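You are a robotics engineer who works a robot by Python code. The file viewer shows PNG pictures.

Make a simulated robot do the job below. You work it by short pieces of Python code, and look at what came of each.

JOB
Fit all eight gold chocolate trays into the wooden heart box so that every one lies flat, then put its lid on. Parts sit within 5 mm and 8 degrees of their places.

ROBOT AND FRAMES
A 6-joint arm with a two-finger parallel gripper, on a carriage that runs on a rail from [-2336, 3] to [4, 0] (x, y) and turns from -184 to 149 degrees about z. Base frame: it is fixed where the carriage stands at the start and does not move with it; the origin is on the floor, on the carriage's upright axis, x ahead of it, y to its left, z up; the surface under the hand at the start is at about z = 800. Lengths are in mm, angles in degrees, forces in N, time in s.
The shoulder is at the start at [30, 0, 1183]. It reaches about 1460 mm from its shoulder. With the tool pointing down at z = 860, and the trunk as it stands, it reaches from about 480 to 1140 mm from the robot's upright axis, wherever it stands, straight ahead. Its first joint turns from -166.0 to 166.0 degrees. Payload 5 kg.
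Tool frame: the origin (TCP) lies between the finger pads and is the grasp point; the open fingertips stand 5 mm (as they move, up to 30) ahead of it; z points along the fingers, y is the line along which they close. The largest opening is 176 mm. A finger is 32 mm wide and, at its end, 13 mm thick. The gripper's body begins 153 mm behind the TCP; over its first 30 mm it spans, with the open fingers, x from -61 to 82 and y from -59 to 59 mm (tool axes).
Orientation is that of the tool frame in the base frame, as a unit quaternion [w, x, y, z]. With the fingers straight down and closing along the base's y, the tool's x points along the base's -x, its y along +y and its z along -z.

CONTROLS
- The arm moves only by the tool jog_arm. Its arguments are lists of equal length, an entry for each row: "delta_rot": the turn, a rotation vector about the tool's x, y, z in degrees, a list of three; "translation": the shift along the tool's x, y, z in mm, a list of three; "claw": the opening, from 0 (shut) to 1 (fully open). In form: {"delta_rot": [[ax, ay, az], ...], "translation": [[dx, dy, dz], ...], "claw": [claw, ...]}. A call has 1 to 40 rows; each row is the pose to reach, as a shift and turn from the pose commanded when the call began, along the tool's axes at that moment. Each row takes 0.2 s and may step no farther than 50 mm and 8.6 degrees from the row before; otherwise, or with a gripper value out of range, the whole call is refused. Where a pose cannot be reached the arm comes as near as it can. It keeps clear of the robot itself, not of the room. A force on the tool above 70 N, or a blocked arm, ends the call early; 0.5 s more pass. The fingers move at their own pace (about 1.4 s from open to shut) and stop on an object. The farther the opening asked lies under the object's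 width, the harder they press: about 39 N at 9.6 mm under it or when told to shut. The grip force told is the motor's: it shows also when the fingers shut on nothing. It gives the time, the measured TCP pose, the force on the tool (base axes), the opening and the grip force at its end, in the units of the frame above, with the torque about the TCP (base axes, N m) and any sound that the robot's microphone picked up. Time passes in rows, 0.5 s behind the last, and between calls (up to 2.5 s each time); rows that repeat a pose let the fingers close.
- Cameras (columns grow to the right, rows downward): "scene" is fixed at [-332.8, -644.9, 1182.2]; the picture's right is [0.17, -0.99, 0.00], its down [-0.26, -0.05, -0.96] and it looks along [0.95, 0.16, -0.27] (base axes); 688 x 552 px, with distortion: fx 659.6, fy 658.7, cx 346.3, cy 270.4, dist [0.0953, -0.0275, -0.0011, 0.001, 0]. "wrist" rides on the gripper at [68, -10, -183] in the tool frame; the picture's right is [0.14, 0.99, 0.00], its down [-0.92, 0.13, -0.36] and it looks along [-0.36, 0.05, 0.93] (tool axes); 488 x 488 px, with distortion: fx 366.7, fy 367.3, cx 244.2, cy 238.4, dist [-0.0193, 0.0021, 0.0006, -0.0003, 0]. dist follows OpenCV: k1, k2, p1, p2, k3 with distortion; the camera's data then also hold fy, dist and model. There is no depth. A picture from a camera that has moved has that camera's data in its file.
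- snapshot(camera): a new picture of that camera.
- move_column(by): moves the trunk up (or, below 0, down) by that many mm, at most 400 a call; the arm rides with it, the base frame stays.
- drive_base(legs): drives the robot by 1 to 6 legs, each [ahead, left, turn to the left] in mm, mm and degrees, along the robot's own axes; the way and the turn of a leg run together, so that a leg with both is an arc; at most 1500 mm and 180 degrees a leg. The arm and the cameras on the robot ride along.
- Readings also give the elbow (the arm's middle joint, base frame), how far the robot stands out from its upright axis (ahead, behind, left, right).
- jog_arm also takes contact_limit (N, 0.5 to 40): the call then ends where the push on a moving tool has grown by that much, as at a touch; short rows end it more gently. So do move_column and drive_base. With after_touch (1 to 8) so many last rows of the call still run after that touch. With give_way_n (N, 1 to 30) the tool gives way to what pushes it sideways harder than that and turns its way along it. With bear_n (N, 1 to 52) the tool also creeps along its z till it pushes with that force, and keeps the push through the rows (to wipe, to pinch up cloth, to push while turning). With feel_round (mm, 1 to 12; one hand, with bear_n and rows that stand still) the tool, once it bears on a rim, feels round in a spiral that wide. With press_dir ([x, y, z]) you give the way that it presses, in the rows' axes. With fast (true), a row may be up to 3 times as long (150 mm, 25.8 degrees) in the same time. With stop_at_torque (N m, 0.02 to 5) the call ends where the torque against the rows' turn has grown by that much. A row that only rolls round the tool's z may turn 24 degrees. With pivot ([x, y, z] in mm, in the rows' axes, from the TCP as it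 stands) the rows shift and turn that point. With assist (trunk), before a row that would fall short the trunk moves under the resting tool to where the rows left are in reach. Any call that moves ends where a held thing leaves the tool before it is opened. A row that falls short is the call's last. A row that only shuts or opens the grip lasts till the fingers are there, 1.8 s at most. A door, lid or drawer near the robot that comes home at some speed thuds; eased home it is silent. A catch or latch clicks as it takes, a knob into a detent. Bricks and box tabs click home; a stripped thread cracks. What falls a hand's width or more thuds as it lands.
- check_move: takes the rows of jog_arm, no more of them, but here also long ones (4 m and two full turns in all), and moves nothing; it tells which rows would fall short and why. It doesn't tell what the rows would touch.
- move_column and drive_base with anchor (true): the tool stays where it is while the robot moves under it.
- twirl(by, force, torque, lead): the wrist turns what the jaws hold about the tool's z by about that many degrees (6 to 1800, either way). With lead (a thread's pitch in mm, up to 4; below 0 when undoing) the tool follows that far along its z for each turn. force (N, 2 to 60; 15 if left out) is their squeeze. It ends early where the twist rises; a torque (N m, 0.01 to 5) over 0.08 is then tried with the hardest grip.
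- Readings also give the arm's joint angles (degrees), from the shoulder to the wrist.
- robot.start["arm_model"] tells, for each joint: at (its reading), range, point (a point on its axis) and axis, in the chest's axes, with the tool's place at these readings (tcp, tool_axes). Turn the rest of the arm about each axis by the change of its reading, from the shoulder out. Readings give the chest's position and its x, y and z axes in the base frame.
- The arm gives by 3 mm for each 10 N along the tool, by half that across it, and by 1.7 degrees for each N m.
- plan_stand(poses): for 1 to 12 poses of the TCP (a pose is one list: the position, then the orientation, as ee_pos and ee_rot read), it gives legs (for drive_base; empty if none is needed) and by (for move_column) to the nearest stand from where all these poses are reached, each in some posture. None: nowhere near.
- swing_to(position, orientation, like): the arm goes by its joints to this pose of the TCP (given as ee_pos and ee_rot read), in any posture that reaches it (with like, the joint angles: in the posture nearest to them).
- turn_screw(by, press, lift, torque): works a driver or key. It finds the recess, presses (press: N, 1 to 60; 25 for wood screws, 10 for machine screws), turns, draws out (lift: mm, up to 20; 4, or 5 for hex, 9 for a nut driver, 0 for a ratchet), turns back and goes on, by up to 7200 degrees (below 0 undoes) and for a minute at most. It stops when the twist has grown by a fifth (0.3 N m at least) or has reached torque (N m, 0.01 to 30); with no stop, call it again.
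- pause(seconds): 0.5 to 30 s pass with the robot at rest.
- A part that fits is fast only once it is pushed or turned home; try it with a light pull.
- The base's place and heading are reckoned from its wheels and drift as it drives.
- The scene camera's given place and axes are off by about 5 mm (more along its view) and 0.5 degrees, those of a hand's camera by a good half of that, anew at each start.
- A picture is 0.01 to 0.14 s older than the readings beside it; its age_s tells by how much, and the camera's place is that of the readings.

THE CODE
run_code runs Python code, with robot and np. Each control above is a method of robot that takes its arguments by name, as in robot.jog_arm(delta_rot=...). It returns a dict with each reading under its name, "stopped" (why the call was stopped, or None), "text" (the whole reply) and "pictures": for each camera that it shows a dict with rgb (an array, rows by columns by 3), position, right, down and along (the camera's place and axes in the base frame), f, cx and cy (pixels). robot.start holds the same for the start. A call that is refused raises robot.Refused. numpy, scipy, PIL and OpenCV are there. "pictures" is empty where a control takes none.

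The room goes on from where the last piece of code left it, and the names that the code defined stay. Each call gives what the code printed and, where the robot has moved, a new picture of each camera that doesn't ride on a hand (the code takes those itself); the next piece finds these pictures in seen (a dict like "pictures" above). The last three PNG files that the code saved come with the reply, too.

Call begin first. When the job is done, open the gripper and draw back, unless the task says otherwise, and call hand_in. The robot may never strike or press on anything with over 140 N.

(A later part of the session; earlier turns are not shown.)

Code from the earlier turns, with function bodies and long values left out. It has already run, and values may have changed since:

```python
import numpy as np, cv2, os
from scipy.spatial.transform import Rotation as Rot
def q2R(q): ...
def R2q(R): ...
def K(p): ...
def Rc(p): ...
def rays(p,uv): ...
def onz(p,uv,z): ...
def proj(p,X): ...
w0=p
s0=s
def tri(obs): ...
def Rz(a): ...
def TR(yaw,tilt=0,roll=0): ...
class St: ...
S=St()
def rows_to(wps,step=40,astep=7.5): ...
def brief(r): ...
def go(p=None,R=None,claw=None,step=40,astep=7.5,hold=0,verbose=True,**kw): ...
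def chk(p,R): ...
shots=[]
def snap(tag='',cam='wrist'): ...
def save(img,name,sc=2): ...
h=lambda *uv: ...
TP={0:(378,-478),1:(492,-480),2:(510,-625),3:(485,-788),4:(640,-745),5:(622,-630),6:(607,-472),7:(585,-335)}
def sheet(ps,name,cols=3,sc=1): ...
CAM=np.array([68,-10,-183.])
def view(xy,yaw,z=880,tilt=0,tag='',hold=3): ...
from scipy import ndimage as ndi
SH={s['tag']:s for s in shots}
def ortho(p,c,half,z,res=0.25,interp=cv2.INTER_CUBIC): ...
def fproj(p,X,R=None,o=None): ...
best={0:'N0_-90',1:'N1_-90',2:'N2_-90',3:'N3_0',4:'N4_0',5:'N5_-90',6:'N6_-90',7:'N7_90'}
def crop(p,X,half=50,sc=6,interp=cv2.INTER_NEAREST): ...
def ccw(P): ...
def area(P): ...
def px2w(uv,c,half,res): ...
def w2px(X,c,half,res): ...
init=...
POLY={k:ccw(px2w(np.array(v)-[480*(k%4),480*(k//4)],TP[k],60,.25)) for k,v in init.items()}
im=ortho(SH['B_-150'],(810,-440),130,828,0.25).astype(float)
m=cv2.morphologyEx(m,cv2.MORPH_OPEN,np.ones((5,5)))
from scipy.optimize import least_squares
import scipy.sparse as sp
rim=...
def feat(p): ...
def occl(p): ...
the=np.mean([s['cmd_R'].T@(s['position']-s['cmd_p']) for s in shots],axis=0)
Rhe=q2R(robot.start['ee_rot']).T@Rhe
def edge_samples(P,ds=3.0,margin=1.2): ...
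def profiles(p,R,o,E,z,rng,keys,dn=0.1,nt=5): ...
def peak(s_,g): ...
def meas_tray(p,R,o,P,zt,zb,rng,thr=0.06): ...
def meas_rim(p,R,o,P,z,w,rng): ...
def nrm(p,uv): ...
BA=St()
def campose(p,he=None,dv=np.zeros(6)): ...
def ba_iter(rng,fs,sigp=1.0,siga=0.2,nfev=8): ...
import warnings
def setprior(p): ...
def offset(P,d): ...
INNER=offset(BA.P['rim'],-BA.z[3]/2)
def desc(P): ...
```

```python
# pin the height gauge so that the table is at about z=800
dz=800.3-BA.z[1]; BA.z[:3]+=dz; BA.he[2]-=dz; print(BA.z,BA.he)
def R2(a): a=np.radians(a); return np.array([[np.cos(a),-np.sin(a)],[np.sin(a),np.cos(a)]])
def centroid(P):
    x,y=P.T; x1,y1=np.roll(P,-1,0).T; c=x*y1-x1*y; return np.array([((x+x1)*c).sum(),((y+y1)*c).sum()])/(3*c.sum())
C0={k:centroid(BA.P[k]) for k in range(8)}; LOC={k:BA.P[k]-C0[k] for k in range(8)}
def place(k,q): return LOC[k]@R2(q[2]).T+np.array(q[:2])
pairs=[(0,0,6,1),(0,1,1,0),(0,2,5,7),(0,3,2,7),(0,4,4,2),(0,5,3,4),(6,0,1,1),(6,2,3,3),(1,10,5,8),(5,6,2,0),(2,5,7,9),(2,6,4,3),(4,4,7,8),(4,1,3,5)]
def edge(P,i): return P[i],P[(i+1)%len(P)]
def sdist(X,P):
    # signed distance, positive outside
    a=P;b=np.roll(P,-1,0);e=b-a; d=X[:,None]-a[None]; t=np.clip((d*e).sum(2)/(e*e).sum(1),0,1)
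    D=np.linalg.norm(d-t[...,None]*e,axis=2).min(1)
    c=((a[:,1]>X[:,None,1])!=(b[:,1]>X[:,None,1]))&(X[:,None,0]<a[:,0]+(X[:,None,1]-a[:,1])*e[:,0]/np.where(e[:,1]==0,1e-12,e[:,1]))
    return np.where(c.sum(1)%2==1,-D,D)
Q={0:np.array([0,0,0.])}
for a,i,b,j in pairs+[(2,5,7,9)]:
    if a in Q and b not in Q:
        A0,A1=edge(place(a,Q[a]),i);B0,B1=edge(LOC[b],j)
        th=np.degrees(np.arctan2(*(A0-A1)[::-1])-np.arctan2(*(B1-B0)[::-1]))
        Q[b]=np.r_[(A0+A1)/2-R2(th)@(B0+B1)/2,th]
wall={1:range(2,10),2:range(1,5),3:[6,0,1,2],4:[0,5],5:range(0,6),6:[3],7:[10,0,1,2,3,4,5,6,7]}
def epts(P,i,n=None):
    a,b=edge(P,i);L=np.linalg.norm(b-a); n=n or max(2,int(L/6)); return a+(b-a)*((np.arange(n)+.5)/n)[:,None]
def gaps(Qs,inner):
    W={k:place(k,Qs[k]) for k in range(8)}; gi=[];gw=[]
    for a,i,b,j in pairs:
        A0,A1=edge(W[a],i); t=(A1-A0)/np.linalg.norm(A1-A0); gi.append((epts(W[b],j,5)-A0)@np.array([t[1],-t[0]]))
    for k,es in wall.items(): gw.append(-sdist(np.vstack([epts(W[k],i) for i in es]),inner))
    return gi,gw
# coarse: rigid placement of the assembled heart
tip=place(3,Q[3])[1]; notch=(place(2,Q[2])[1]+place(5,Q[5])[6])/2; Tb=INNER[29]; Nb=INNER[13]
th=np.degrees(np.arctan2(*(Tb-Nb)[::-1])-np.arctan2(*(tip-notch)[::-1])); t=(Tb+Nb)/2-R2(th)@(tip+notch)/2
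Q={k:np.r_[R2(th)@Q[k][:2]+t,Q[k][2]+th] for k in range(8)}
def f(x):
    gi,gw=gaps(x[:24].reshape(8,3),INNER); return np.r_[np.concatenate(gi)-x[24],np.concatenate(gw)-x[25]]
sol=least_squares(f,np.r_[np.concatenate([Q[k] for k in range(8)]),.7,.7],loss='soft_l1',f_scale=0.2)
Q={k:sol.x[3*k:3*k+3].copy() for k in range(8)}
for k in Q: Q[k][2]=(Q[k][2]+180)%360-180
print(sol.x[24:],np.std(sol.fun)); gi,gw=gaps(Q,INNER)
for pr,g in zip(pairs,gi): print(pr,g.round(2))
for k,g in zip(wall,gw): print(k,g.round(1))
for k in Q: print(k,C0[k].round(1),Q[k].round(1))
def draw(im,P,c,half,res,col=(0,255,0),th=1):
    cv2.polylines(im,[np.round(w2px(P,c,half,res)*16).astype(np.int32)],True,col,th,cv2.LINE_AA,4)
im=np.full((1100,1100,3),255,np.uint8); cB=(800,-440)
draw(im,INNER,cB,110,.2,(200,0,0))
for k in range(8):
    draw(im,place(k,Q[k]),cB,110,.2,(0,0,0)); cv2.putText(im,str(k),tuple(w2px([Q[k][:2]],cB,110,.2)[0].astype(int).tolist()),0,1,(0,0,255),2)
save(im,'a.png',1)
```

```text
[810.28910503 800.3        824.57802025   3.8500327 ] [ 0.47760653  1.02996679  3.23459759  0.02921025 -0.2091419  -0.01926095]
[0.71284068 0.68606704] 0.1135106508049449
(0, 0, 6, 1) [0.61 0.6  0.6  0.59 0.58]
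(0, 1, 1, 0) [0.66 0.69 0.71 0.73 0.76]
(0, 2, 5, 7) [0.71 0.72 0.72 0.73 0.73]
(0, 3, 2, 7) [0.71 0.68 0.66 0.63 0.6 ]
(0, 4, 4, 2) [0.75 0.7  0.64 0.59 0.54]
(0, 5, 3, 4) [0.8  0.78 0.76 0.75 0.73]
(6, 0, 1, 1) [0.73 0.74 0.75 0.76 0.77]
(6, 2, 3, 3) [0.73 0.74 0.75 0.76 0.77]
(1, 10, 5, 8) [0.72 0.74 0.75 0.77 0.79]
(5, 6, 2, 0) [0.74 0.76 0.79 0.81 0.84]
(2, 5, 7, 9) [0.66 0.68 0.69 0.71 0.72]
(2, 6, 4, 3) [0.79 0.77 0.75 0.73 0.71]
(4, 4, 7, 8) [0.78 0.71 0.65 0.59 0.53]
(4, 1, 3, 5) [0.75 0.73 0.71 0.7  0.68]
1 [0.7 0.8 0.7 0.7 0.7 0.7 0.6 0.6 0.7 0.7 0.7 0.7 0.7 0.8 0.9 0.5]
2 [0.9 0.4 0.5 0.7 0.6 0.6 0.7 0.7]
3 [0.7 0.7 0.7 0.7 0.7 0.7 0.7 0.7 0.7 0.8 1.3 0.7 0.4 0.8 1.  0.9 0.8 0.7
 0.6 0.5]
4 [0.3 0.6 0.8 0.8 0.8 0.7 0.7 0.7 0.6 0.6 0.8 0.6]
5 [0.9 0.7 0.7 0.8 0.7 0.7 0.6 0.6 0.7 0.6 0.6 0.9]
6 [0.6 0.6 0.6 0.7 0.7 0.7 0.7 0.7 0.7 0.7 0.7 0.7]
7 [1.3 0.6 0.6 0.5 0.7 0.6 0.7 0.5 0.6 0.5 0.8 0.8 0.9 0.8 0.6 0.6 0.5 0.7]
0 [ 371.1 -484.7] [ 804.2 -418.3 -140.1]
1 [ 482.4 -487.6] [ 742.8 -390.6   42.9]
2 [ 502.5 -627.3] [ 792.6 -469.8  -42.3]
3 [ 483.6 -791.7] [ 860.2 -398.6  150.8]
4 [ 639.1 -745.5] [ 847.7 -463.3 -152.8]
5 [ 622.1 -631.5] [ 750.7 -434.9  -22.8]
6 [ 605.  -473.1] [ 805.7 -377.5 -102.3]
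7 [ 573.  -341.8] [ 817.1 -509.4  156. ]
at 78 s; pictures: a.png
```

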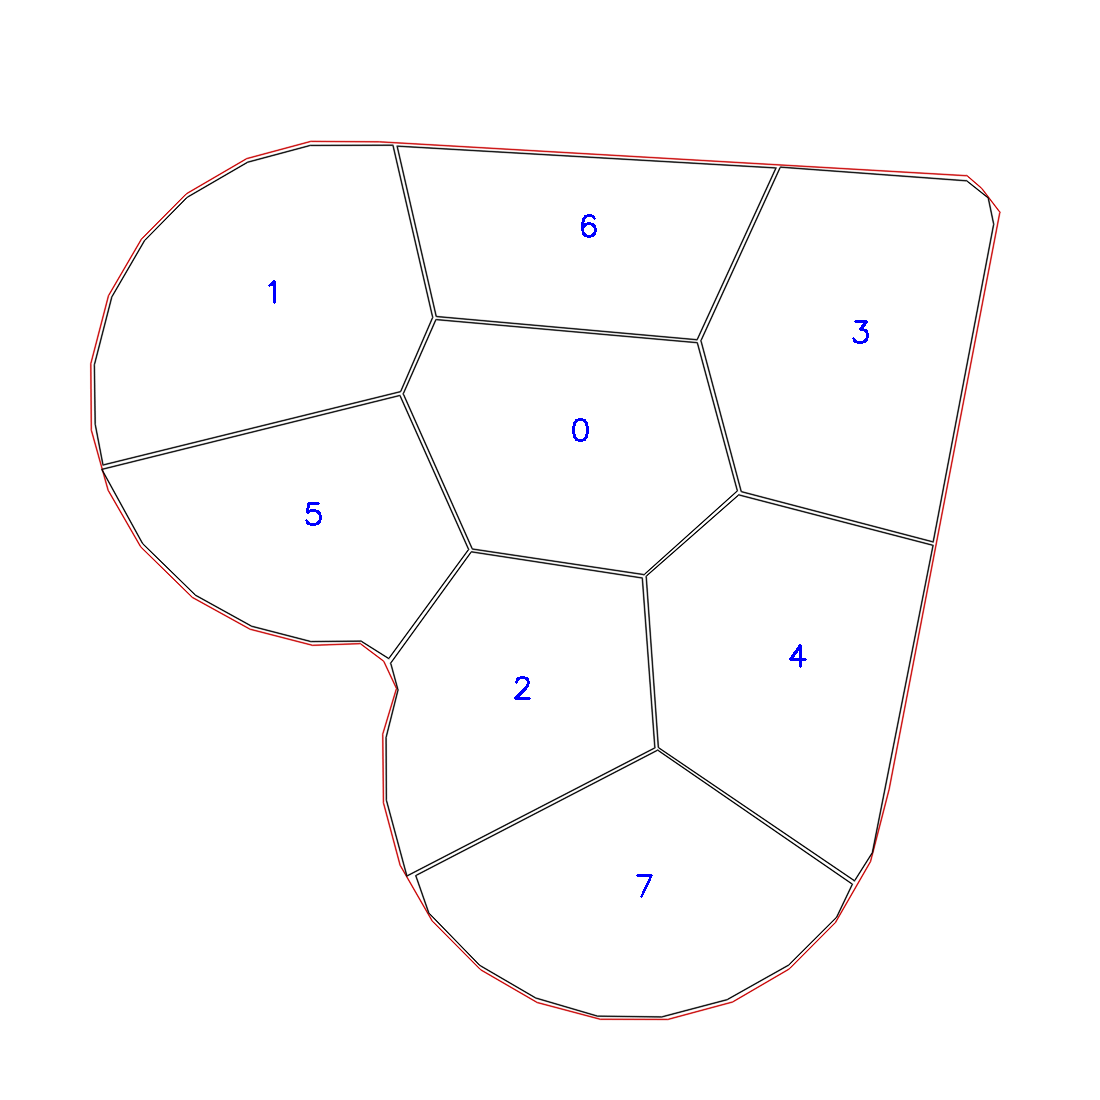

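```python
def refined(p,R,o):
    p['position0']=p.get('position0',p['position']); p['position']=o; p['right'],p['down'],p['along']=R.T
for i,p in enumerate(BA.V):
    R,o=campose(p,BA.he,BA.dv[i]); refined(p,R,o)
ZT,ZB,ZR,WR=BA.z
CH={};CA={};ims=[]
for k in range(8):
    p=SH[best[k]]; im=ortho(p,C0[k],25,816,0.1)
    m=((im[...,1].astype(int)<70)).astype(np.uint8)
    yy,xx=np.mgrid[:500,:500]; m[(xx-250)**2+(yy-250)**2>200**2]=0
    msk=np.zeros_like(m); cv2.fillPoly(msk,[w2px(offset(BA.P[k],-1.2),C0[k],25,.1).astype(np.int32)],1); m&=msk
    m=cv2.morphologyEx(m,cv2.MORPH_OPEN,np.ones((3,3)))
    pts=np.argwhere(m)[:,::-1]; hull=cv2.convexHull(pts.astype(np.int32))[:,0]
    H=ccw(px2w(hull,C0[k],25,.1)); c=centroid(H); rect=cv2.minAreaRect(H.astype(np.float32))
    CH[k]=c-C0[k]; CA[k]=rect[2]%90; print(k,CH[k].round(1),np.round(rect[1],1),round(CA[k],1),round(2*np.sqrt(area(H)/np.pi),1))
    draw(im,H,C0[k],25,.1); ims.append(im[::2,::2])
sheet(ims,'a.png',4,1.5)
# side-ish views: rectify on a vertical plane through the chocolate
def vert(p,c,z0,z1,half=25,res=.1):
    d=np.array(c[:2])-np.array(p['position'][:2]); d/=np.linalg.norm(d); t=np.array([d[1],-d[0]])
    g=np.arange(-half,half,res); zz=np.arange(z1,z0,-res); G,Z=np.meshgrid(g,zz)
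    uv=fproj(p,np.c_[c[0]+G.ravel()*t[0],c[1]+G.ravel()*t[1],Z.ravel()]).astype(np.float32)
    return cv2.remap(p['rgb'],uv[:,0].reshape(G.shape),uv[:,1].reshape(G.shape),cv2.INTER_CUBIC)
sheet([crop(s0,[*(C0[k]+CH[k]),818],24,9,cv2.INTER_CUBIC) for k in range(8)],'b.png',4)
# floor: overlay inner outline at several heights
p=SH['B_-150']; out=[]
for z in (803,805,807):
    im=ortho(p,(730,-410),35,z,0.125); im=np.clip(im*2.0,0,255).astype(np.uint8); draw(im,INNER,(730,-410),35,.125); out.append(im)
sheet(out,'c.png',3)
```

```text
0 [-0.1  0. ] [26.5 26.5] 87.6 28.6
1 [-0.1 -0. ] [26.3 26.6] 84.7 26.5
2 [-0.1  0. ] [26.6 26.7] 80.5 28.7
3 [ 0.1 -0.2] [27.  28.2] 67.8 29.3
4 [ 0.  -0.2] [26.8 26.2] 0.0 26.5
5 [-0. -0.] [26.4 26.3] 41.2 26.3
6 [0.1 0. ] [26.5 26.9] 31.2 26.7
7 [-0.1 -0.2] [26.5 26.1] 1.3 26.3
at 78 s; pictures: a.png, b.png, c.png
```

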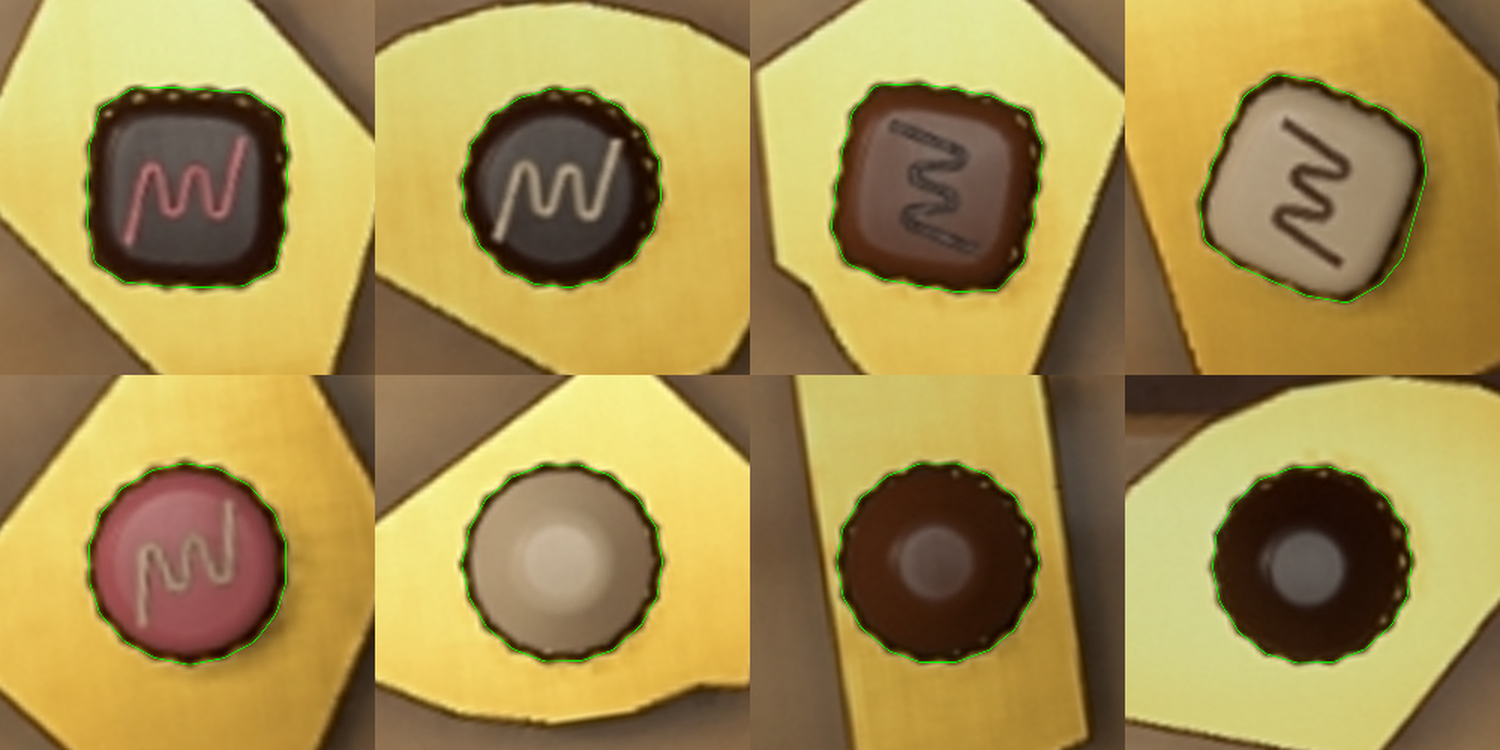

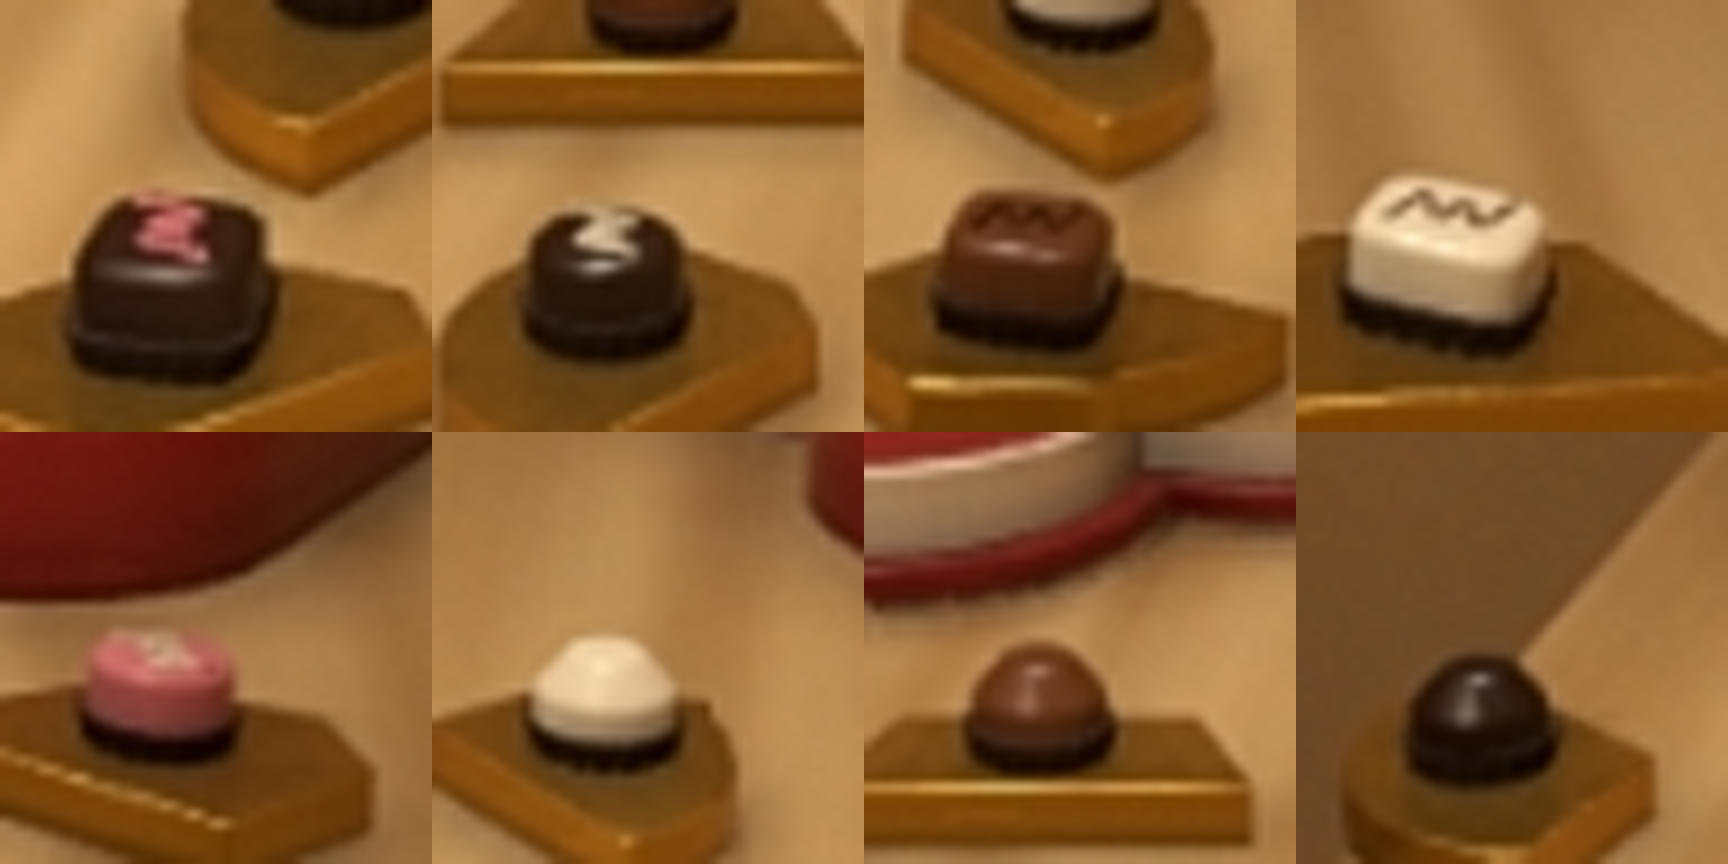

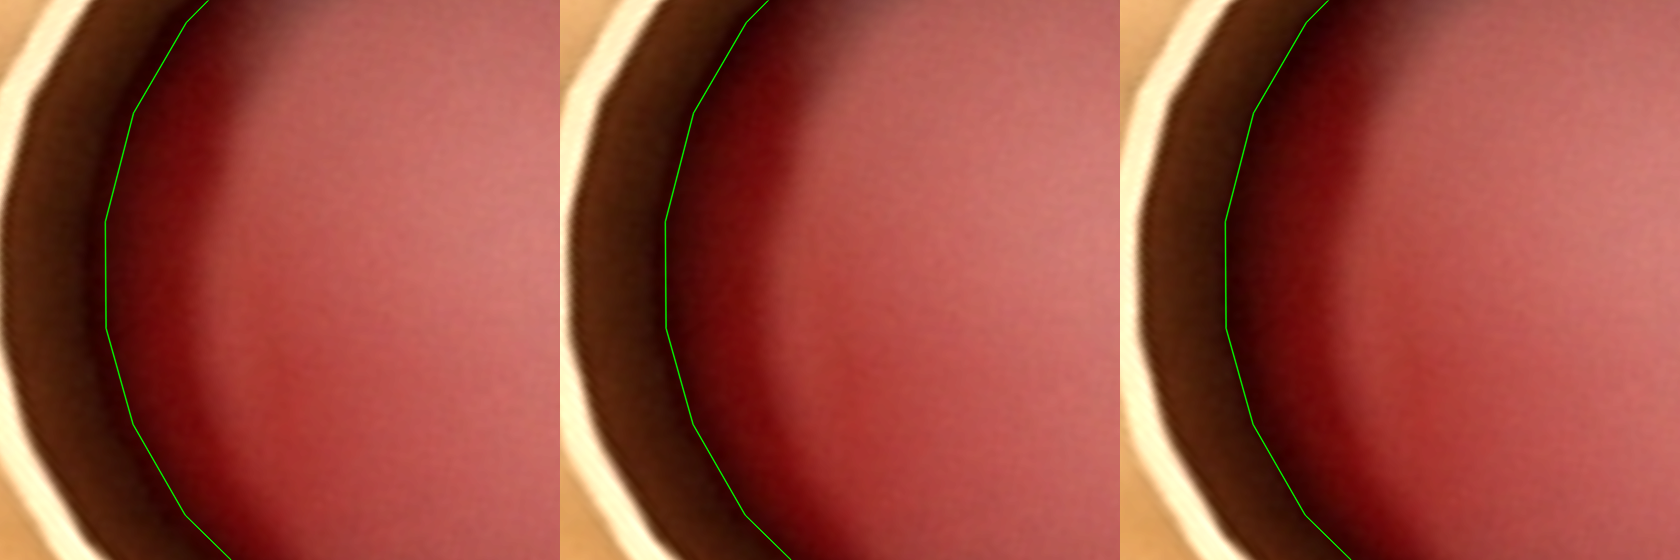

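```python
HER=Rot.from_rotvec(np.radians(BA.he[3:])).as_matrix()@Rhe; HET=CAM+BA.he[:3]
RIM=BA.P['rim'].copy()
TABLE={k:BA.P[k].copy() for k in range(8)}   # trays that still lie on the table
def cam_of(pt,Rt): return Rt@HER, pt+Rt@HET
def lres(p,R,o,m,P,z,off=0):
    d=nrm(p,m['uv'])@R.T if 'ray' not in m else m['ray']@R.T
    t=(z-o[2])/d[:,2]; X=o[:2]+d[:,:2]*t[:,None]; a=P[m['e']]; e=P[(m['e']+1)%len(P)]-a; e/=np.linalg.norm(e,axis=1)[:,None]
    return (((X-a)*np.c_[e[:,1],-e[:,0]]).sum(1)-off)/(t/367)
def gn(fun,x0,pw,fs,it=3,xp=None):
    x=x0.copy(); xp=np.zeros_like(x) if xp is None else xp
    for _ in range(it):
        r=fun(x); J=np.array([(fun(x+1e-4*np.eye(len(x))[j])-r)/1e-4 for j in range(len(x))]).T
        w=1/(1+(r/fs)**2)/max(fs,.5)**2; H=J.T@(J*w[:,None])+np.diag(pw**2)
        x=x-np.linalg.solve(H,J.T@(w*r)+pw**2*(x-xp))
    return x,fun(x),np.linalg.inv(H)
def tp(p,x): return p['cmd_p']+x[:3],Rot.from_rotvec(np.radians(x[3:6])).as_matrix()@p['cmd_R']
def locate(p,trays=True,rim=True,sched=((3,1.5),(2,.8),(1.2,.4),(1.2,.4)),pw=None):
    setprior(p); x=np.zeros(6); pw=np.array([1/.55]*3+[1/.11,1/.11,1/.07]) if pw is None else pw
    for rng,fs in sched:
        R,o=cam_of(*tp(p,x)); M=[]
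        if rim:
            m=meas_rim(p,R,o,RIM,ZR,WR,rng)
            if m is not None and len(m['e'])>5: m['ray']=nrm(p,m['uv']); M.append((m,RIM,ZR,m['side']*WR/2))
        if trays:
            for k,P in TABLE.items():
                m=meas_tray(p,R,o,P,ZT,ZB,rng)
                if m is not None and len(m['e'])>5: m['ray']=nrm(p,m['uv']); M.append((m,P,np.where(m['near'],ZB,ZT),0))
        if not M: p['tcp'],p['Rt']=tp(p,x); p['n']=0; p['mad']=0; return p
        def fun(x):
            R,o=cam_of(*tp(p,x)); return np.concatenate([lres(p,R,o,*a) for a in M])
        x,r,cov=gn(fun,x,pw,fs)
    p['tcp'],p['Rt']=tp(p,x); p['x']=x; p['n']=len(r); p['mad']=np.median(np.abs(r)); p['sd']=np.sqrt(np.diag(cov)); refined(p,*cam_of(p['tcp'],p['Rt']))
    return p
def err(p): return (p['tcp']-p['cmd_p0']).round(2),np.degrees(Rot.from_matrix(p['Rt']@p['cmd_R0'].T).as_rotvec()).round(2)
def rep(lbl=''):
    p=locate(snap(lbl)); print(lbl,'tcp',p['tcp'].round(2),'err',*err(p),'read',(p['ee_pos']-p['tcp']).round(1),p['n'],round(p['mad'],2)); return p
go([790,-430,885],TR(-90),hold=2,verbose=False); rep('arrive')
go(hold=3,verbose=False); rep('hold')
S.last=robot.pause(seconds=2); rep('pause')
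for d in [(0.5,0,0)]*3+[(-0.5,0,0)]*3+[(0,0.5,0)]*3+[(0,-0.5,0)]*3+[(0,0,-2)]*4:
    go(S.p+d,hold=1,verbose=False); rep(str(d))
```

```text
arrive tcp [ 788.66 -429.4   885.51] err [-1.34  0.6   0.51] [-0.05  0.25  0.34] read [-0.3 -0.7  0.5] 268 0.09
hold tcp [ 788.7  -429.51  885.58] err [-1.3   0.49  0.58] [-0.05  0.3   0.05] read [-0.3 -0.6  0.2] 273 0.1
pause tcp [ 788.7  -429.51  885.6 ] err [-1.3   0.49  0.6 ] [-0.05  0.3   0.05] read [-0.3 -0.6  0.2] 274 0.1
(0.5, 0, 0) tcp [ 789.36 -429.47  885.69] err [-1.14  0.53  0.69] [-0.05  0.32  0.04] read [-0.2  0.8 -1.3] 271 0.09
(0.5, 0, 0) tcp [ 789.98 -429.92  885.71] err [-1.02  0.08  0.71] [-0.03  0.36  0.04] read [ 0.1 -1.2  0.5] 270 0.1
(0.5, 0, 0) tcp [ 790.51 -430.28  885.6 ] err [-0.99 -0.28  0.6 ] [-0.03  0.32  0.04] read [-0.  -1.5 -1.4] 271 0.09
(-0.5, 0, 0) tcp [ 790.71 -429.61  885.4 ] err [-0.29  0.39  0.4 ] [-0.03  0.33  0.03] read [-0.  -0.1 -0.2] 270 0.09
(-0.5, 0, 0) tcp [ 789.93 -430.36  884.37] err [-0.57 -0.36 -0.63] [-0.04  0.36  0.06] read [-0.1 -0.6 -1.4] 271 0.09
(-0.5, 0, 0) tcp [ 789.83 -430.24  885.57] err [-0.17 -0.24  0.57] [-0.05  0.31  0.04] read [-0.  -0.4 -0.2] 269 0.1
(0, 0.5, 0) tcp [ 789.82 -430.28  886.58] err [-0.18 -0.78  1.58] [-0.06  0.28  0.05] read [-0.5 -0.   0.3] 272 0.1
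(0, 0.5, 0) tcp [ 789.71 -429.27  886.77] err [-0.29 -0.27  1.77] [-0.04  0.3   0.03] read [-0.8 -1.3  0.6] 273 0.09
(0, 0.5, 0) tcp [ 790.6  -429.05  885.53] err [ 0.6  -0.55  0.53] [-0.05  0.32  0.04] read [-0.4  0.7 -1.3] 271 0.09
(0, -0.5, 0) tcp [ 790.63 -429.01  885.66] err [ 0.63 -0.01  0.66] [-0.08  0.29  0.03] read [-0.5  0.8 -1.2] 270 0.09
(0, -0.5, 0) tcp [ 790.62 -429.04  885.69] err [0.62 0.46 0.69] [-0.08  0.29  0.04] read [-0.5  0.7 -1.1] 269 0.09
(0, -0.5, 0) tcp [ 790.8  -430.14  885.64] err [ 0.8  -0.14  0.64] [-0.02  0.34  0.05] read [-0.3  0.  -0.6] 269 0.09
(0, 0, -2) tcp [ 789.95 -430.36  883.38] err [-0.05 -0.36  0.38] [-0.03  0.36  0.03] read [ 1.3 -0.  -1.6] 270 0.09
(0, 0, -2) tcp [ 789.07 -430.41  881.34] err [-0.93 -0.41  0.34] [-0.08  0.31  0.04] read [ 0.1  0.  -1.1] 270 0.1
(0, 0, -2) tcp [ 789.07 -430.92  879.06] err [-0.93 -0.92  0.06] [-0.    0.36  0.04] read [ 0.3 -0.8  0.8] 267 0.1
(0, 0, -2) tcp [ 789.14 -431.02  877.57] err [-0.86 -1.02  0.57] [-0.03  0.33  0.04] read [-0.3  0.4  0.7] 267 0.11
at 91 s; pictures: scene
```

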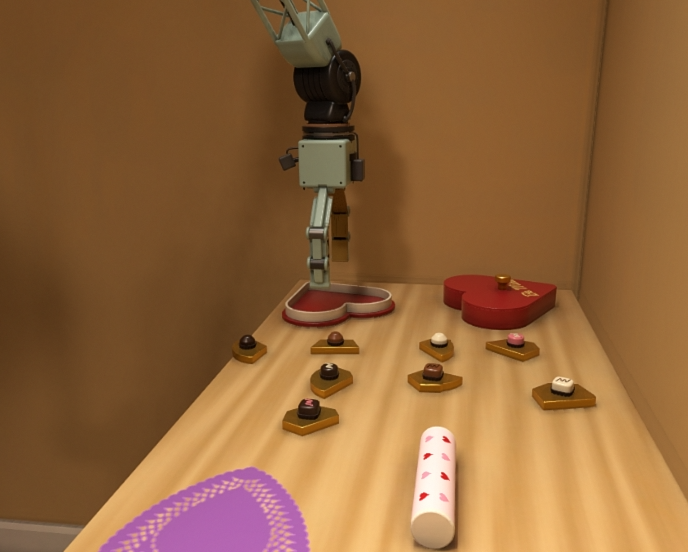

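```python
go([790,-430,900],verbose=False)
go([555,-555,900],TR(-90),claw=24/176,hold=5)
go([555,-555,845],hold=2)
a=snap('pre'); 
r=go([555,-555,815],step=2,contact_limit=3); print(r['text'])
b=snap('touch'); 
r=robot.pause(seconds=1); print(r['text'])
sc=robot.snapshot(camera='scene')['pictures']['scene']
go(S.p+[0,0,20])
sheet([a,b],'a.png',2,2); save(sc['rgb'][250:420,290:470],'b.png',5)
```

```text
t=94.0 pos=[552.3, -556.1, 897.9] yaw=-89.84 zax=[0.0014, 0.0014, -1.0] F=[-0.5, 0.3, -0.7] M=[0.0, 0.02, 0.02] open=23.9 gf=0.0 stop=None
t=95.1 pos=[553.8, -556.7, 843.0] yaw=-89.84 zax=[-0.0, 0.0028, -1.0] F=[-0.2, 0.2, 0.6] M=[-0.02, -0.03, -0.02] open=23.9 gf=0.1 stop=None
t=97.6 pos=[553.1, -554.6, 829.2] yaw=-89.84 zax=[-0.0, 0.0028, -1.0] F=[-0.1, 1.5, 0.0] M=[0.02, -0.01, -0.02] open=23.9 gf=0.1 stop=stopped in row 10: the force on the tool changed by as much as was asked; the commanded pose now lies on the row's line, as far along as the tool got
t: 97.6
ee_pos: [553.1, -554.6, 829.2]
ee_rot: [-0.001, 0.706, 0.708, 0.001]
contact_force: [-0.1, 1.5, 0.0]
moment: [0.02, -0.01, -0.02]
opening: 23.9
finger_force: 0.1
joint angles: [46.7, 49.6, 0.0, 105.4, 0.1, 24.9, 43.1]
elbow: [388.2, -379.8, 1570.4]
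joints allow a turn about the tool's z of: [130.0, -210.0]
trunk travel left (down, up): [-150.0, 200.0]
robot x, y, heading: [3.4, -1.4, -0.0]
stands out: [625.0, 2566.0, 349.0, 627.0]
chest position: [-1.3, 0.1, 1183.5]
chest axes: [[1.0, 0.0, 0.0], [0.0, 1.0, 0.0], [0.0, 0.0, 1.0]]
stopped in row 10: the force on the tool changed by as much as was asked; the commanded pose now lies on the row's line, as far along as the tool got
t: 98.6
ee_pos: [553.1, -554.7, 829.2]
ee_rot: [-0.001, 0.706, 0.708, 0.001]
contact_force: [-0.1, 0.3, -0.6]
mean force: [0.01, 0.02, 0.11]
moment: [-0.04, -0.01, 0.0]
opening: 23.9
finger_force: 0.1
joint angles: [46.7, 49.6, 0.0, 105.4, 0.1, 24.9, 43.1]
elbow: [388.2, -379.8, 1570.4]
trunk travel left (down, up): [-150.0, 200.0]
robot x, y, heading: [3.4, -1.4, -0.0]
stands out: [625.0, 2566.0, 349.0, 627.0]
chest position: [-1.3, 0.1, 1183.5]
chest axes: [[1.0, 0.0, 0.0], [0.0, 1.0, 0.0], [0.0, 0.0, 1.0]]
t=99.2 pos=[553.7, -555.6, 848.9] yaw=-89.84 zax=[0.0014, 0.0014, -1.0] F=[0.1, -0.7, 0.9] M=[0.07, 0.05, -0.04] open=23.9 gf=0.0 stop=None
at 99 s; pictures: scene, a.png, b.png
```

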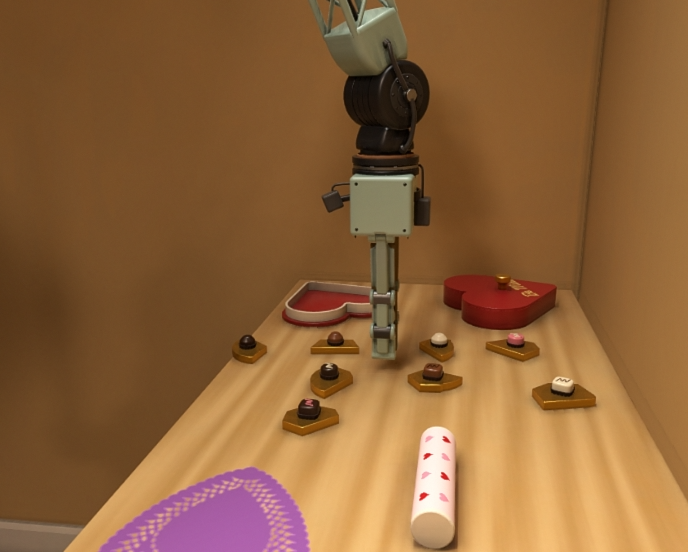

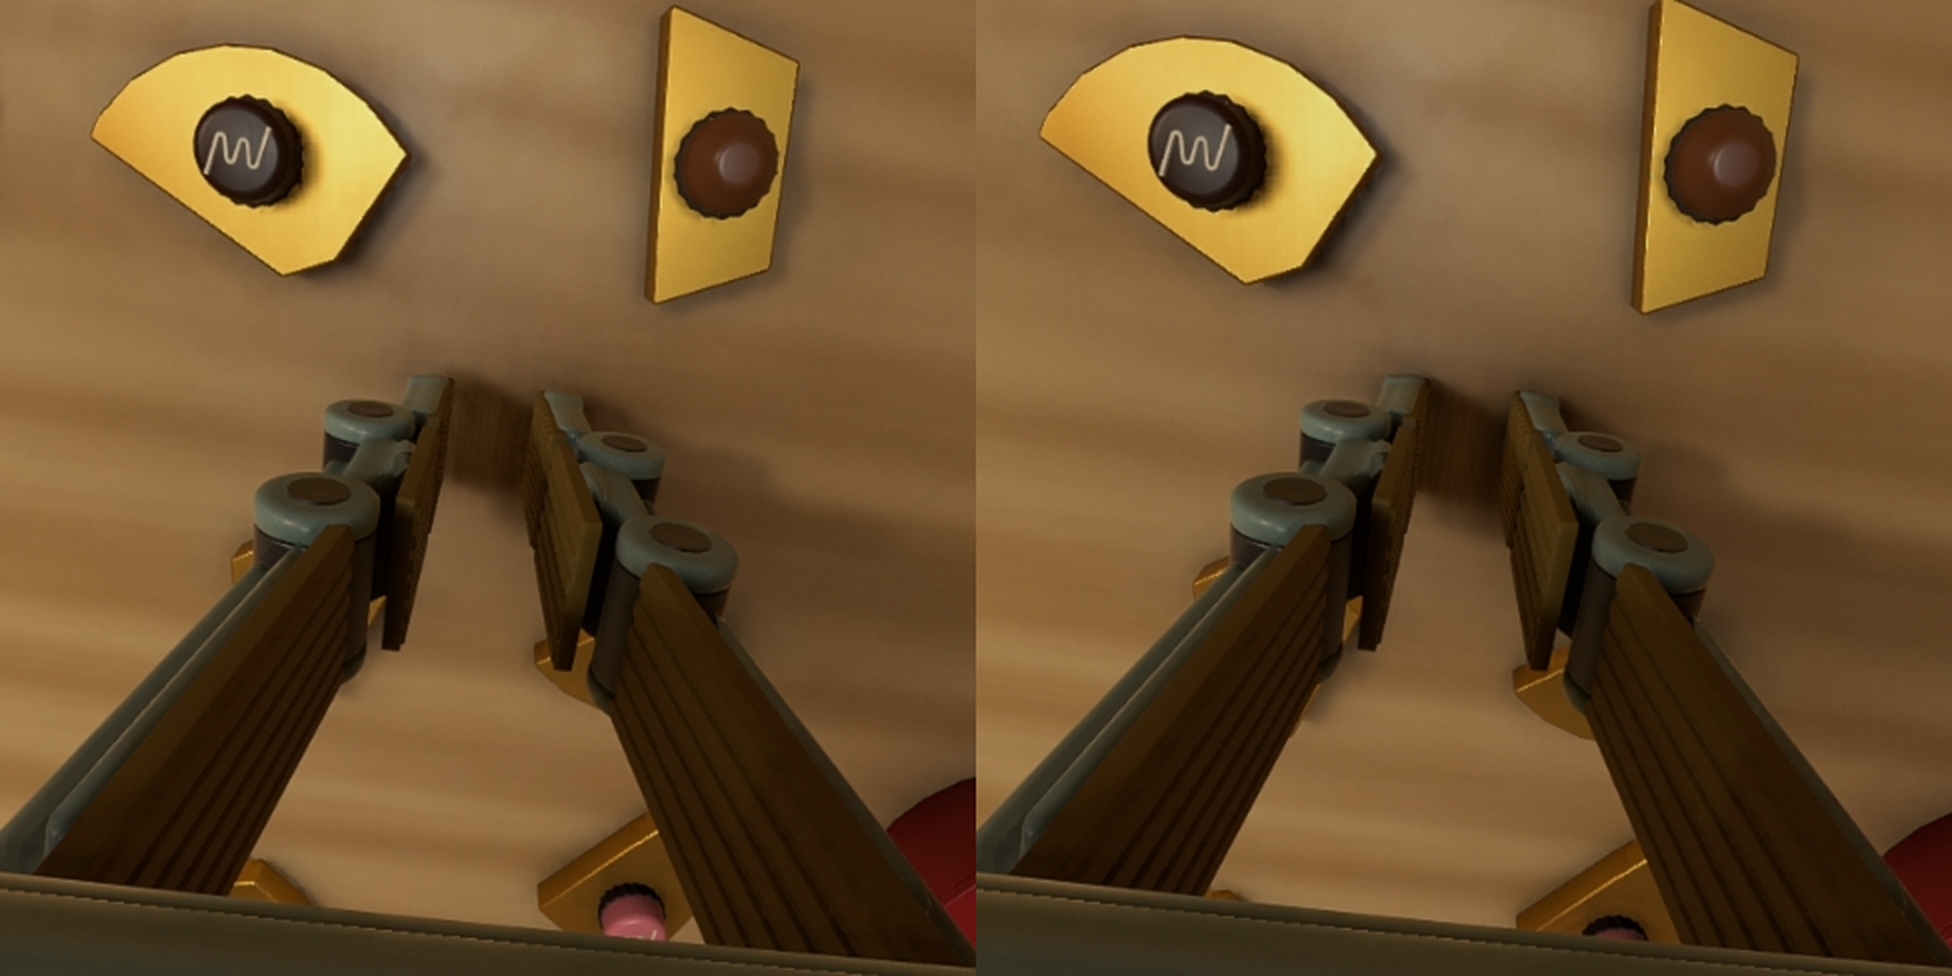

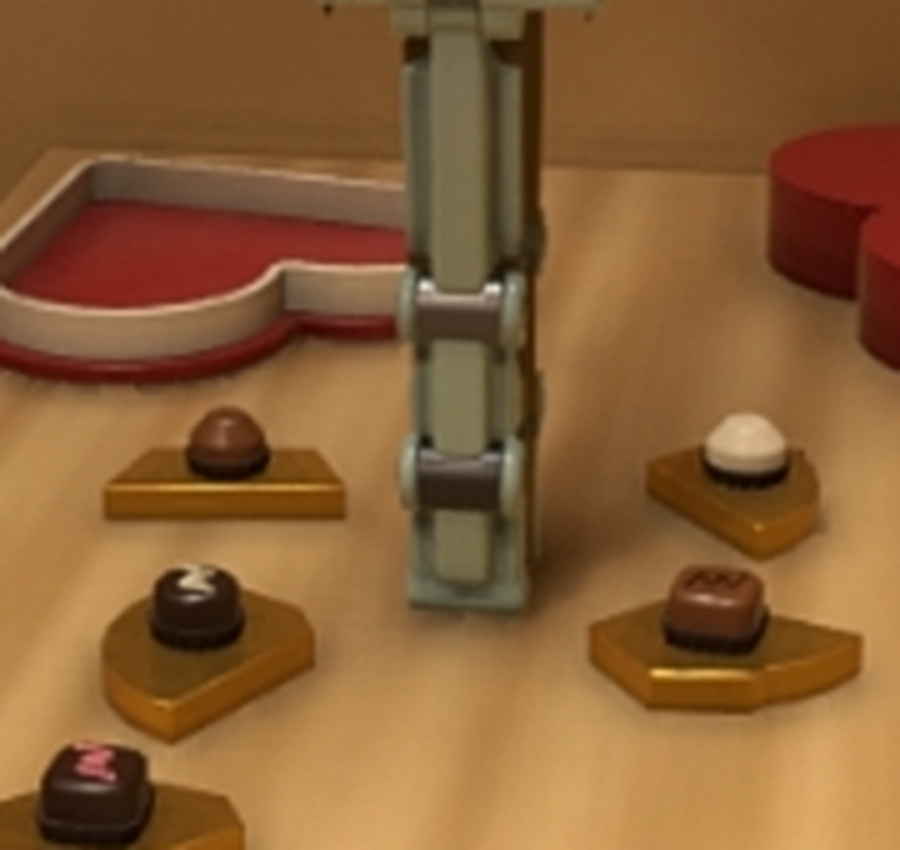

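```python
occl_old=occl
def occl(p):
    if p['opening']>80: return occl_old(p)
    m=np.zeros((488,488),np.uint8); g=(p['opening']-24)/2
    cv2.fillPoly(m,[np.array([(0,430),(488,470),(488,488),(0,488)])],1)
    L=np.array([(454,372),(404,372),(400,398),(340,398),(320,420),(320,468),(262,478),(250,505),(250,560),(0,836),(0,900),(228,900),(340,692),(368,672),(404,654),(440,500),(456,400)])/2
    Rr=np.array([(536,386),(584,392),(590,428),(642,428),(668,460),(662,508),(725,528),(742,560),(730,620),(976,925),(976,976),(700,950),(606,716),(584,690),(550,674),(524,540),(520,470)])/2
    def sh(P,sg): 
        k=np.interp(P[:,1],[186,250,450],[1.7,2.4,2.4])*g*sg
        return P+np.c_[k,k*0.12]
    cv2.fillPoly(m,[np.round(sh(L,-1)).astype(np.int32)],1); cv2.fillPoly(m,[np.round(sh(Rr,1)).astype(np.int32)],1)
    m=cv2.dilate(m,np.ones((3,3)))
    m[:2]=1;m[:,:2]=1;m[:,-2:]=1
    return m
for p in (a,b): locate(p); print(p['tcp'].round(2),p['ee_pos'],p['n'],p['mad'],p['sd'].round(2))
go([S.p[0],S.p[1],831.5],step=5,hold=2,verbose=False)
for i in range(7):
    r=go(S.p+[0,0,-0.7],hold=4,verbose=False); p=locate(snap('t')); print(S.p[2].round(1),p['tcp'].round(2),r['ee_pos'],r.get('mean force'))
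    if r['mean force'][2]>5: break
go(S.p+[0,0,25])
```

```text
[ 554.19 -556.12  843.21] [ 553.8 -556.7  843. ] 133 0.10010963614425951 [0.12 0.05 0.1  0.04 0.09 0.03]
[ 553.86 -555.51  829.25] [ 553.1 -554.6  829.2] 135 0.11339365898728902 [0.09 0.04 0.08 0.04 0.08 0.02]
830.8 [ 553.78 -556.29  830.88] [554.4, -556.2, 830.2] [-0.48, -0.1, -0.21]
830.1 [ 553.6  -555.32  829.87] [553.3, -555.0, 828.4] [0.12, 0.18, 0.08]
829.4 [ 553.54 -555.26  829.19] [553.7, -554.3, 828.2] [-0.2, 0.05, 0.94]
828.7 [ 553.52 -555.26  829.17] [553.6, -554.3, 828.2] [0.07, 0.63, 2.78]
828.0 [ 553.56 -555.26  829.14] [553.7, -554.3, 828.2] [-0.1, 0.59, 5.07]
t=106.6 pos=[551.7, -555.6, 852.9] yaw=-89.84 zax=[0.0028, 0.0, -1.0] F=[1.0, 0.0, -0.4] M=[0.07, 0.03, 0.0] open=23.9 gf=0.1 stop=None
at 107 s; pictures: scene
```

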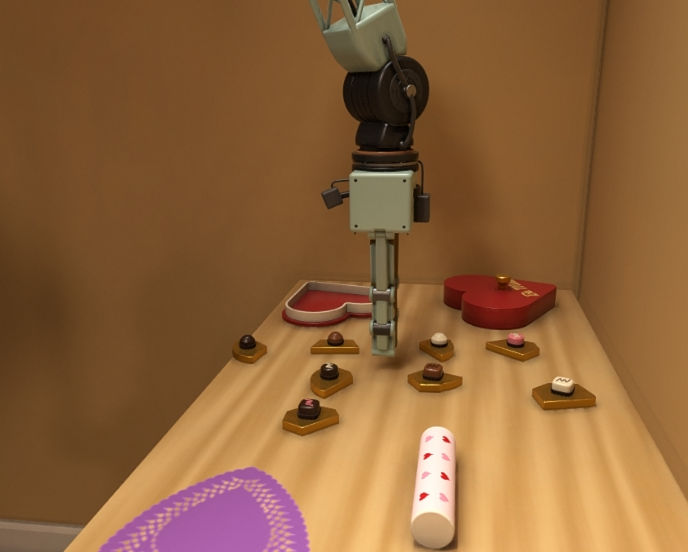

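```python
TIP=29.2
CA={0:87.6,2:80.5,3:66.5}
def choc(k,q):
    if k in CA:
        a=np.radians(np.arange(0,360,10)); c,s_=np.cos(a),np.sin(a); P=13*np.c_[np.sign(c)*np.abs(c)**.4,np.sign(s_)*np.abs(s_)**.4]
        return P@R2(CA[k]+q[2]).T+q[:2]
    a=np.radians(np.arange(0,360,10)); return 13*np.c_[np.cos(a),np.sin(a)]+q[:2]
def foot(c,yaw,op=31):
    P=np.array([(-16,-op/2-13),(16,-op/2-13),(16,op/2+13),(-16,op/2+13)]); return P@R2(yaw).T+c[:2]
def dense(P,ds=1.):
    return np.vstack([np.linspace(P[i],P[(i+1)%len(P)],max(2,int(np.linalg.norm(P[(i+1)%len(P)]-P[i])/ds)+1))[:-1] for i in range(len(P))])
for k in range(8):
    ys=[(CA[k]+Q[k][2])%90-90,(CA[k]+Q[k][2])%90-180] if k in CA else range(-180,0,15)
    print('T',k,'dyaw',Q[k][2].round(1))
    for y in ys:
        F=foot(Q[k],y); w=-sdist(dense(F),INNER).max(); nb={j:round(sdist(choc(j,Q[j]),F).min(),1) for j in range(8) if j!=k}
        print('   place',round(y,1),'pick',round((y-Q[k][2]+180)%360-180,1),'wall',round(w,1),{j:v for j,v in nb.items() if v<6})
```

```text
T 0 dyaw -140.1
   place -52.5 pick 87.6 wall 26.9 {6: np.float64(2.4)}
   place -142.5 pick -2.4 wall 25.6 {6: np.float64(-1.9)}
T 1 dyaw 42.9
   place -180 pick 137.1 wall -6.0 {5: np.float64(2.8)}
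   place -165 pick 152.1 wall -6.3 {5: np.float64(3.4)}
   place -150 pick 167.1 wall -5.3 {5: np.float64(0.8)}
   place -135 pick -177.9 wall -4.9 {5: np.float64(0.5)}
   place -120 pick -162.9 wall -6.0 {5: np.float64(5.4)}
   place -105 pick -147.9 wall -6.3 {}
   place -90 pick -132.9 wall -5.1 {}
   place -75 pick -117.9 wall -3.8 {}
   place -60 pick -102.9 wall -1.1 {}
   place -45 pick -87.9 wall 0.7 {}
   place -30 pick -72.9 wall -2.7 {5: np.float64(1.6)}
   place -15 pick -57.9 wall -4.7 {5: np.float64(-0.2)}
T 2 dyaw -42.3
   place -51.8 pick -9.5 wall -6.5 {0: np.float64(5.8)}
   place -141.8 pick -99.5 wall -0.2 {7: np.float64(4.7)}
T 3 dyaw 150.8
   place -52.7 pick 156.5 wall -6.6 {}
   place -142.7 pick 66.5 wall -7.6 {}
T 4 dyaw -152.8
   place -180 pick -27.2 wall 3.0 {}
   place -165 pick -12.2 wall -2.4 {}
   place -150 pick 2.8 wall -6.3 {}
   place -135 pick 17.8 wall -8.2 {}
   place -120 pick 32.8 wall -7.8 {}
   place -105 pick 47.8 wall -5.2 {}
   place -90 pick 62.8 wall -6.6 {}
   place -75 pick 77.8 wall -8.2 {}
   place -60 pick 92.8 wall -7.6 {}
   place -45 pick 107.8 wall -4.8 {}
   place -30 pick 122.8 wall -0.0 {}
   place -15 pick 137.8 wall 6.4 {}
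T 5 dyaw -22.8
   place -180 pick -157.2 wall -9.2 {1: np.float64(2.8)}
   place -165 pick -142.2 wall -9.7 {1: np.float64(3.4)}
   place -150 pick -127.2 wall -8.6 {1: np.float64(0.8)}
   place -135 pick -112.2 wall -7.6 {1: np.float64(0.5)}
   place -120 pick -97.2 wall -1.0 {1: np.float64(5.4)}
   place -105 pick -82.2 wall -1.9 {}
   place -90 pick -67.2 wall -5.4 {}
   place -75 pick -52.2 wall -7.8 {}
   place -60 pick -37.2 wall -9.2 {}
   place -45 pick -22.2 wall -9.7 {}
   place -30 pick -7.2 wall -8.8 {1: np.float64(1.6)}
   place -15 pick 7.8 wall -8.0 {1: np.float64(-0.2)}
T 6 dyaw -102.3
   place -180 pick -77.7 wall -12.6 {0: np.float64(-3.6)}
   place -165 pick -62.7 wall -15.3 {0: np.float64(-4.6)}
   place -150 pick -47.7 wall -15.8 {0: np.float64(-5.1)}
   place -135 pick -32.7 wall -14.1 {0: np.float64(0.3)}
   place -120 pick -17.7 wall -10.3 {0: np.float64(5.0)}
   place -105 pick -2.7 wall -4.6 {}
   place -90 pick 12.3 wall -0.8 {}
   place -75 pick 27.3 wall -7.3 {}
   place -60 pick 42.3 wall -12.2 {0: np.float64(4.9)}
   place -45 pick 57.3 wall -15.1 {0: np.float64(-0.3)}
   place -30 pick 72.3 wall -15.8 {0: np.float64(-5.1)}
   place -15 pick 87.3 wall -14.3 {0: np.float64(-4.6)}
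T 7 dyaw 156.0
   place -180 pick 24.0 wall -6.3 {2: np.float64(0.9)}
   place -165 pick 39.0 wall -7.3 {2: np.float64(1.1)}
   place -150 pick 54.0 wall -8.2 {2: np.float64(4.2)}
   place -135 pick 69.0 wall -7.3 {2: np.float64(3.2)}
   place -120 pick 84.0 wall -6.1 {2: np.float64(1.3)}
   place -105 pick 99.0 wall -3.6 {2: np.float64(1.5)}
   place -90 pick 114.0 wall -0.2 {}
   place -75 pick 129.0 wall -3.4 {}
   place -60 pick 144.0 wall -6.0 {}
   place -45 pick 159.0 wall -7.2 {}
   place -30 pick 174.0 wall -8.2 {}
   place -15 pick -171.0 wall -7.3 {2: np.float64(3.7)}
at 107 s; pictures: none, as the robot has not moved
```

```python
def yaw_of(R): return np.degrees(np.arctan2(-R[0,1],R[1,1]))
def yawgo(p,yaw,claw=None,tilt=None,**kw):
    # turn the way that keeps the wrist joint inside its range (yaw unwrapped in -215..145)
    y0=yaw_of(S.R); y0=y0-360 if y0>146 else y0
    n=int(abs(yaw-y0)//120)+1; p0=S.p.copy(); p=np.array(p,float)
    for i in range(1,n+1):
        r=go(p0+(p-p0)*i/n,TR(y0+(yaw-y0)*i/n),claw,verbose=False,hold=(2 if i==n else 0),**kw)
        if r['stopped']: print(brief(r)); raise RuntimeError('stopped')
    return r
def rotv(Ra,Rb): return np.degrees(Rot.from_matrix(Ra@Rb.T).as_rotvec())
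def servo(pt,Rt,tol=0.35,tolz=0.6,tola=0.25,n=8,gain=0.8,rot=True,verbose=True,fmax=4,**lk):
    for i in range(n+1):
        p=locate(snap('sv'),**lk); e=np.array(pt)-p['tcp']; ea=rotv(Rt,p['Rt'])
        ok=np.linalg.norm(e[:2])<tol and abs(e[2])<tolz and (not rot or (abs(ea[2])<tola and np.linalg.norm(ea[:2])<0.35))
        if ok or i==n: break
        g=1.0 if np.linalg.norm(e)>1.5 else gain
        ea2=np.where(np.abs(ea)>np.array([.2,.2,.12]),ea*gain,0) if rot else np.zeros(3)
        r=go(S.p+e*g,Rot.from_rotvec(np.radians(ea2)).as_matrix()@S.R,hold=2,verbose=False)
        if r['stopped'] or np.linalg.norm(r.get('mean force',[0,0,0]))>fmax: print('servo stop',brief(r),r.get('mean force')); p=locate(snap('sv'),**lk); e=np.array(pt)-p['tcp']; ea=rotv(Rt,p['Rt']); break
    if verbose: print(f'  servo {i} it: err',(-e).round(2),(-ea).round(2),'n',p['n'],'mad',round(p['mad'],2),'F',S.last.get('mean force'))
    return p
def approach(k,yaw,hgt,dx=0,op=40):
    c=centroid(TABLE[k]); R=TR(yaw); xy=c-(R@np.array([dx,0,0]))[:2]
    go([S.p[0],S.p[1],max(S.p[2],900)],verbose=False)
    yawgo([*xy,900],yaw,claw=op/176)
    go([*xy,868],hold=2,verbose=False)
    servo([*xy,868],R,tol=0.8,tolz=1,n=3)
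    zg=810.8+hgt+TIP
    r=go(S.p+[0,0,zg+1-868],step=6,contact_limit=6,verbose=False)
    if r['stopped']: print(brief(r)); raise RuntimeError('touch')
    return servo([*xy,zg],R,tol=0.5,tolz=0.35,n=6)
def overlay(p,polys,name=None,sc=2,gain=1.3,roi=None):
    im=np.clip(cv2.resize(p['rgb'],None,fx=sc,fy=sc,interpolation=cv2.INTER_CUBIC)*gain,0,255).astype(np.uint8)
    for X,col in polys:
        uv=(fproj(p,X)+.5)*sc-.5
        for u in uv: 
            if np.all(np.abs(u)<5000): cv2.circle(im,tuple(np.round(u*16).astype(int).tolist()),10,col,-1,cv2.LINE_AA,4)
    if roi: im=im[roi[1]*sc:roi[3]*sc,roi[0]*sc:roi[2]*sc]
    if name: save(im,name,1)
    return im
def P3(P,z,ds=2.): D=dense(P,ds); return np.c_[D,np.full(len(D),z)]
pg=approach(3,-113.5,8.0); print(S.last['stands out'])
overlay(pg,[(P3(P,ZT),(0,255,0)) for P in TABLE.values()],'a.png')
```

```text
servo 2 it: err [0.3  0.15 0.11] [-0.08 -0.17  0.2 ] n 74 mad 0.1 F [0.14, 0.06, -0.11]
  servo 6 it: err [ 0.47  0.02 -0.11] [-0.11 -0.23  0.24] n 65 mad 0.09 F [0.21, -0.12, 0.39]
[554.0, 2566.0, 349.0, 863.0]
at 117 s; pictures: scene, a.png
```

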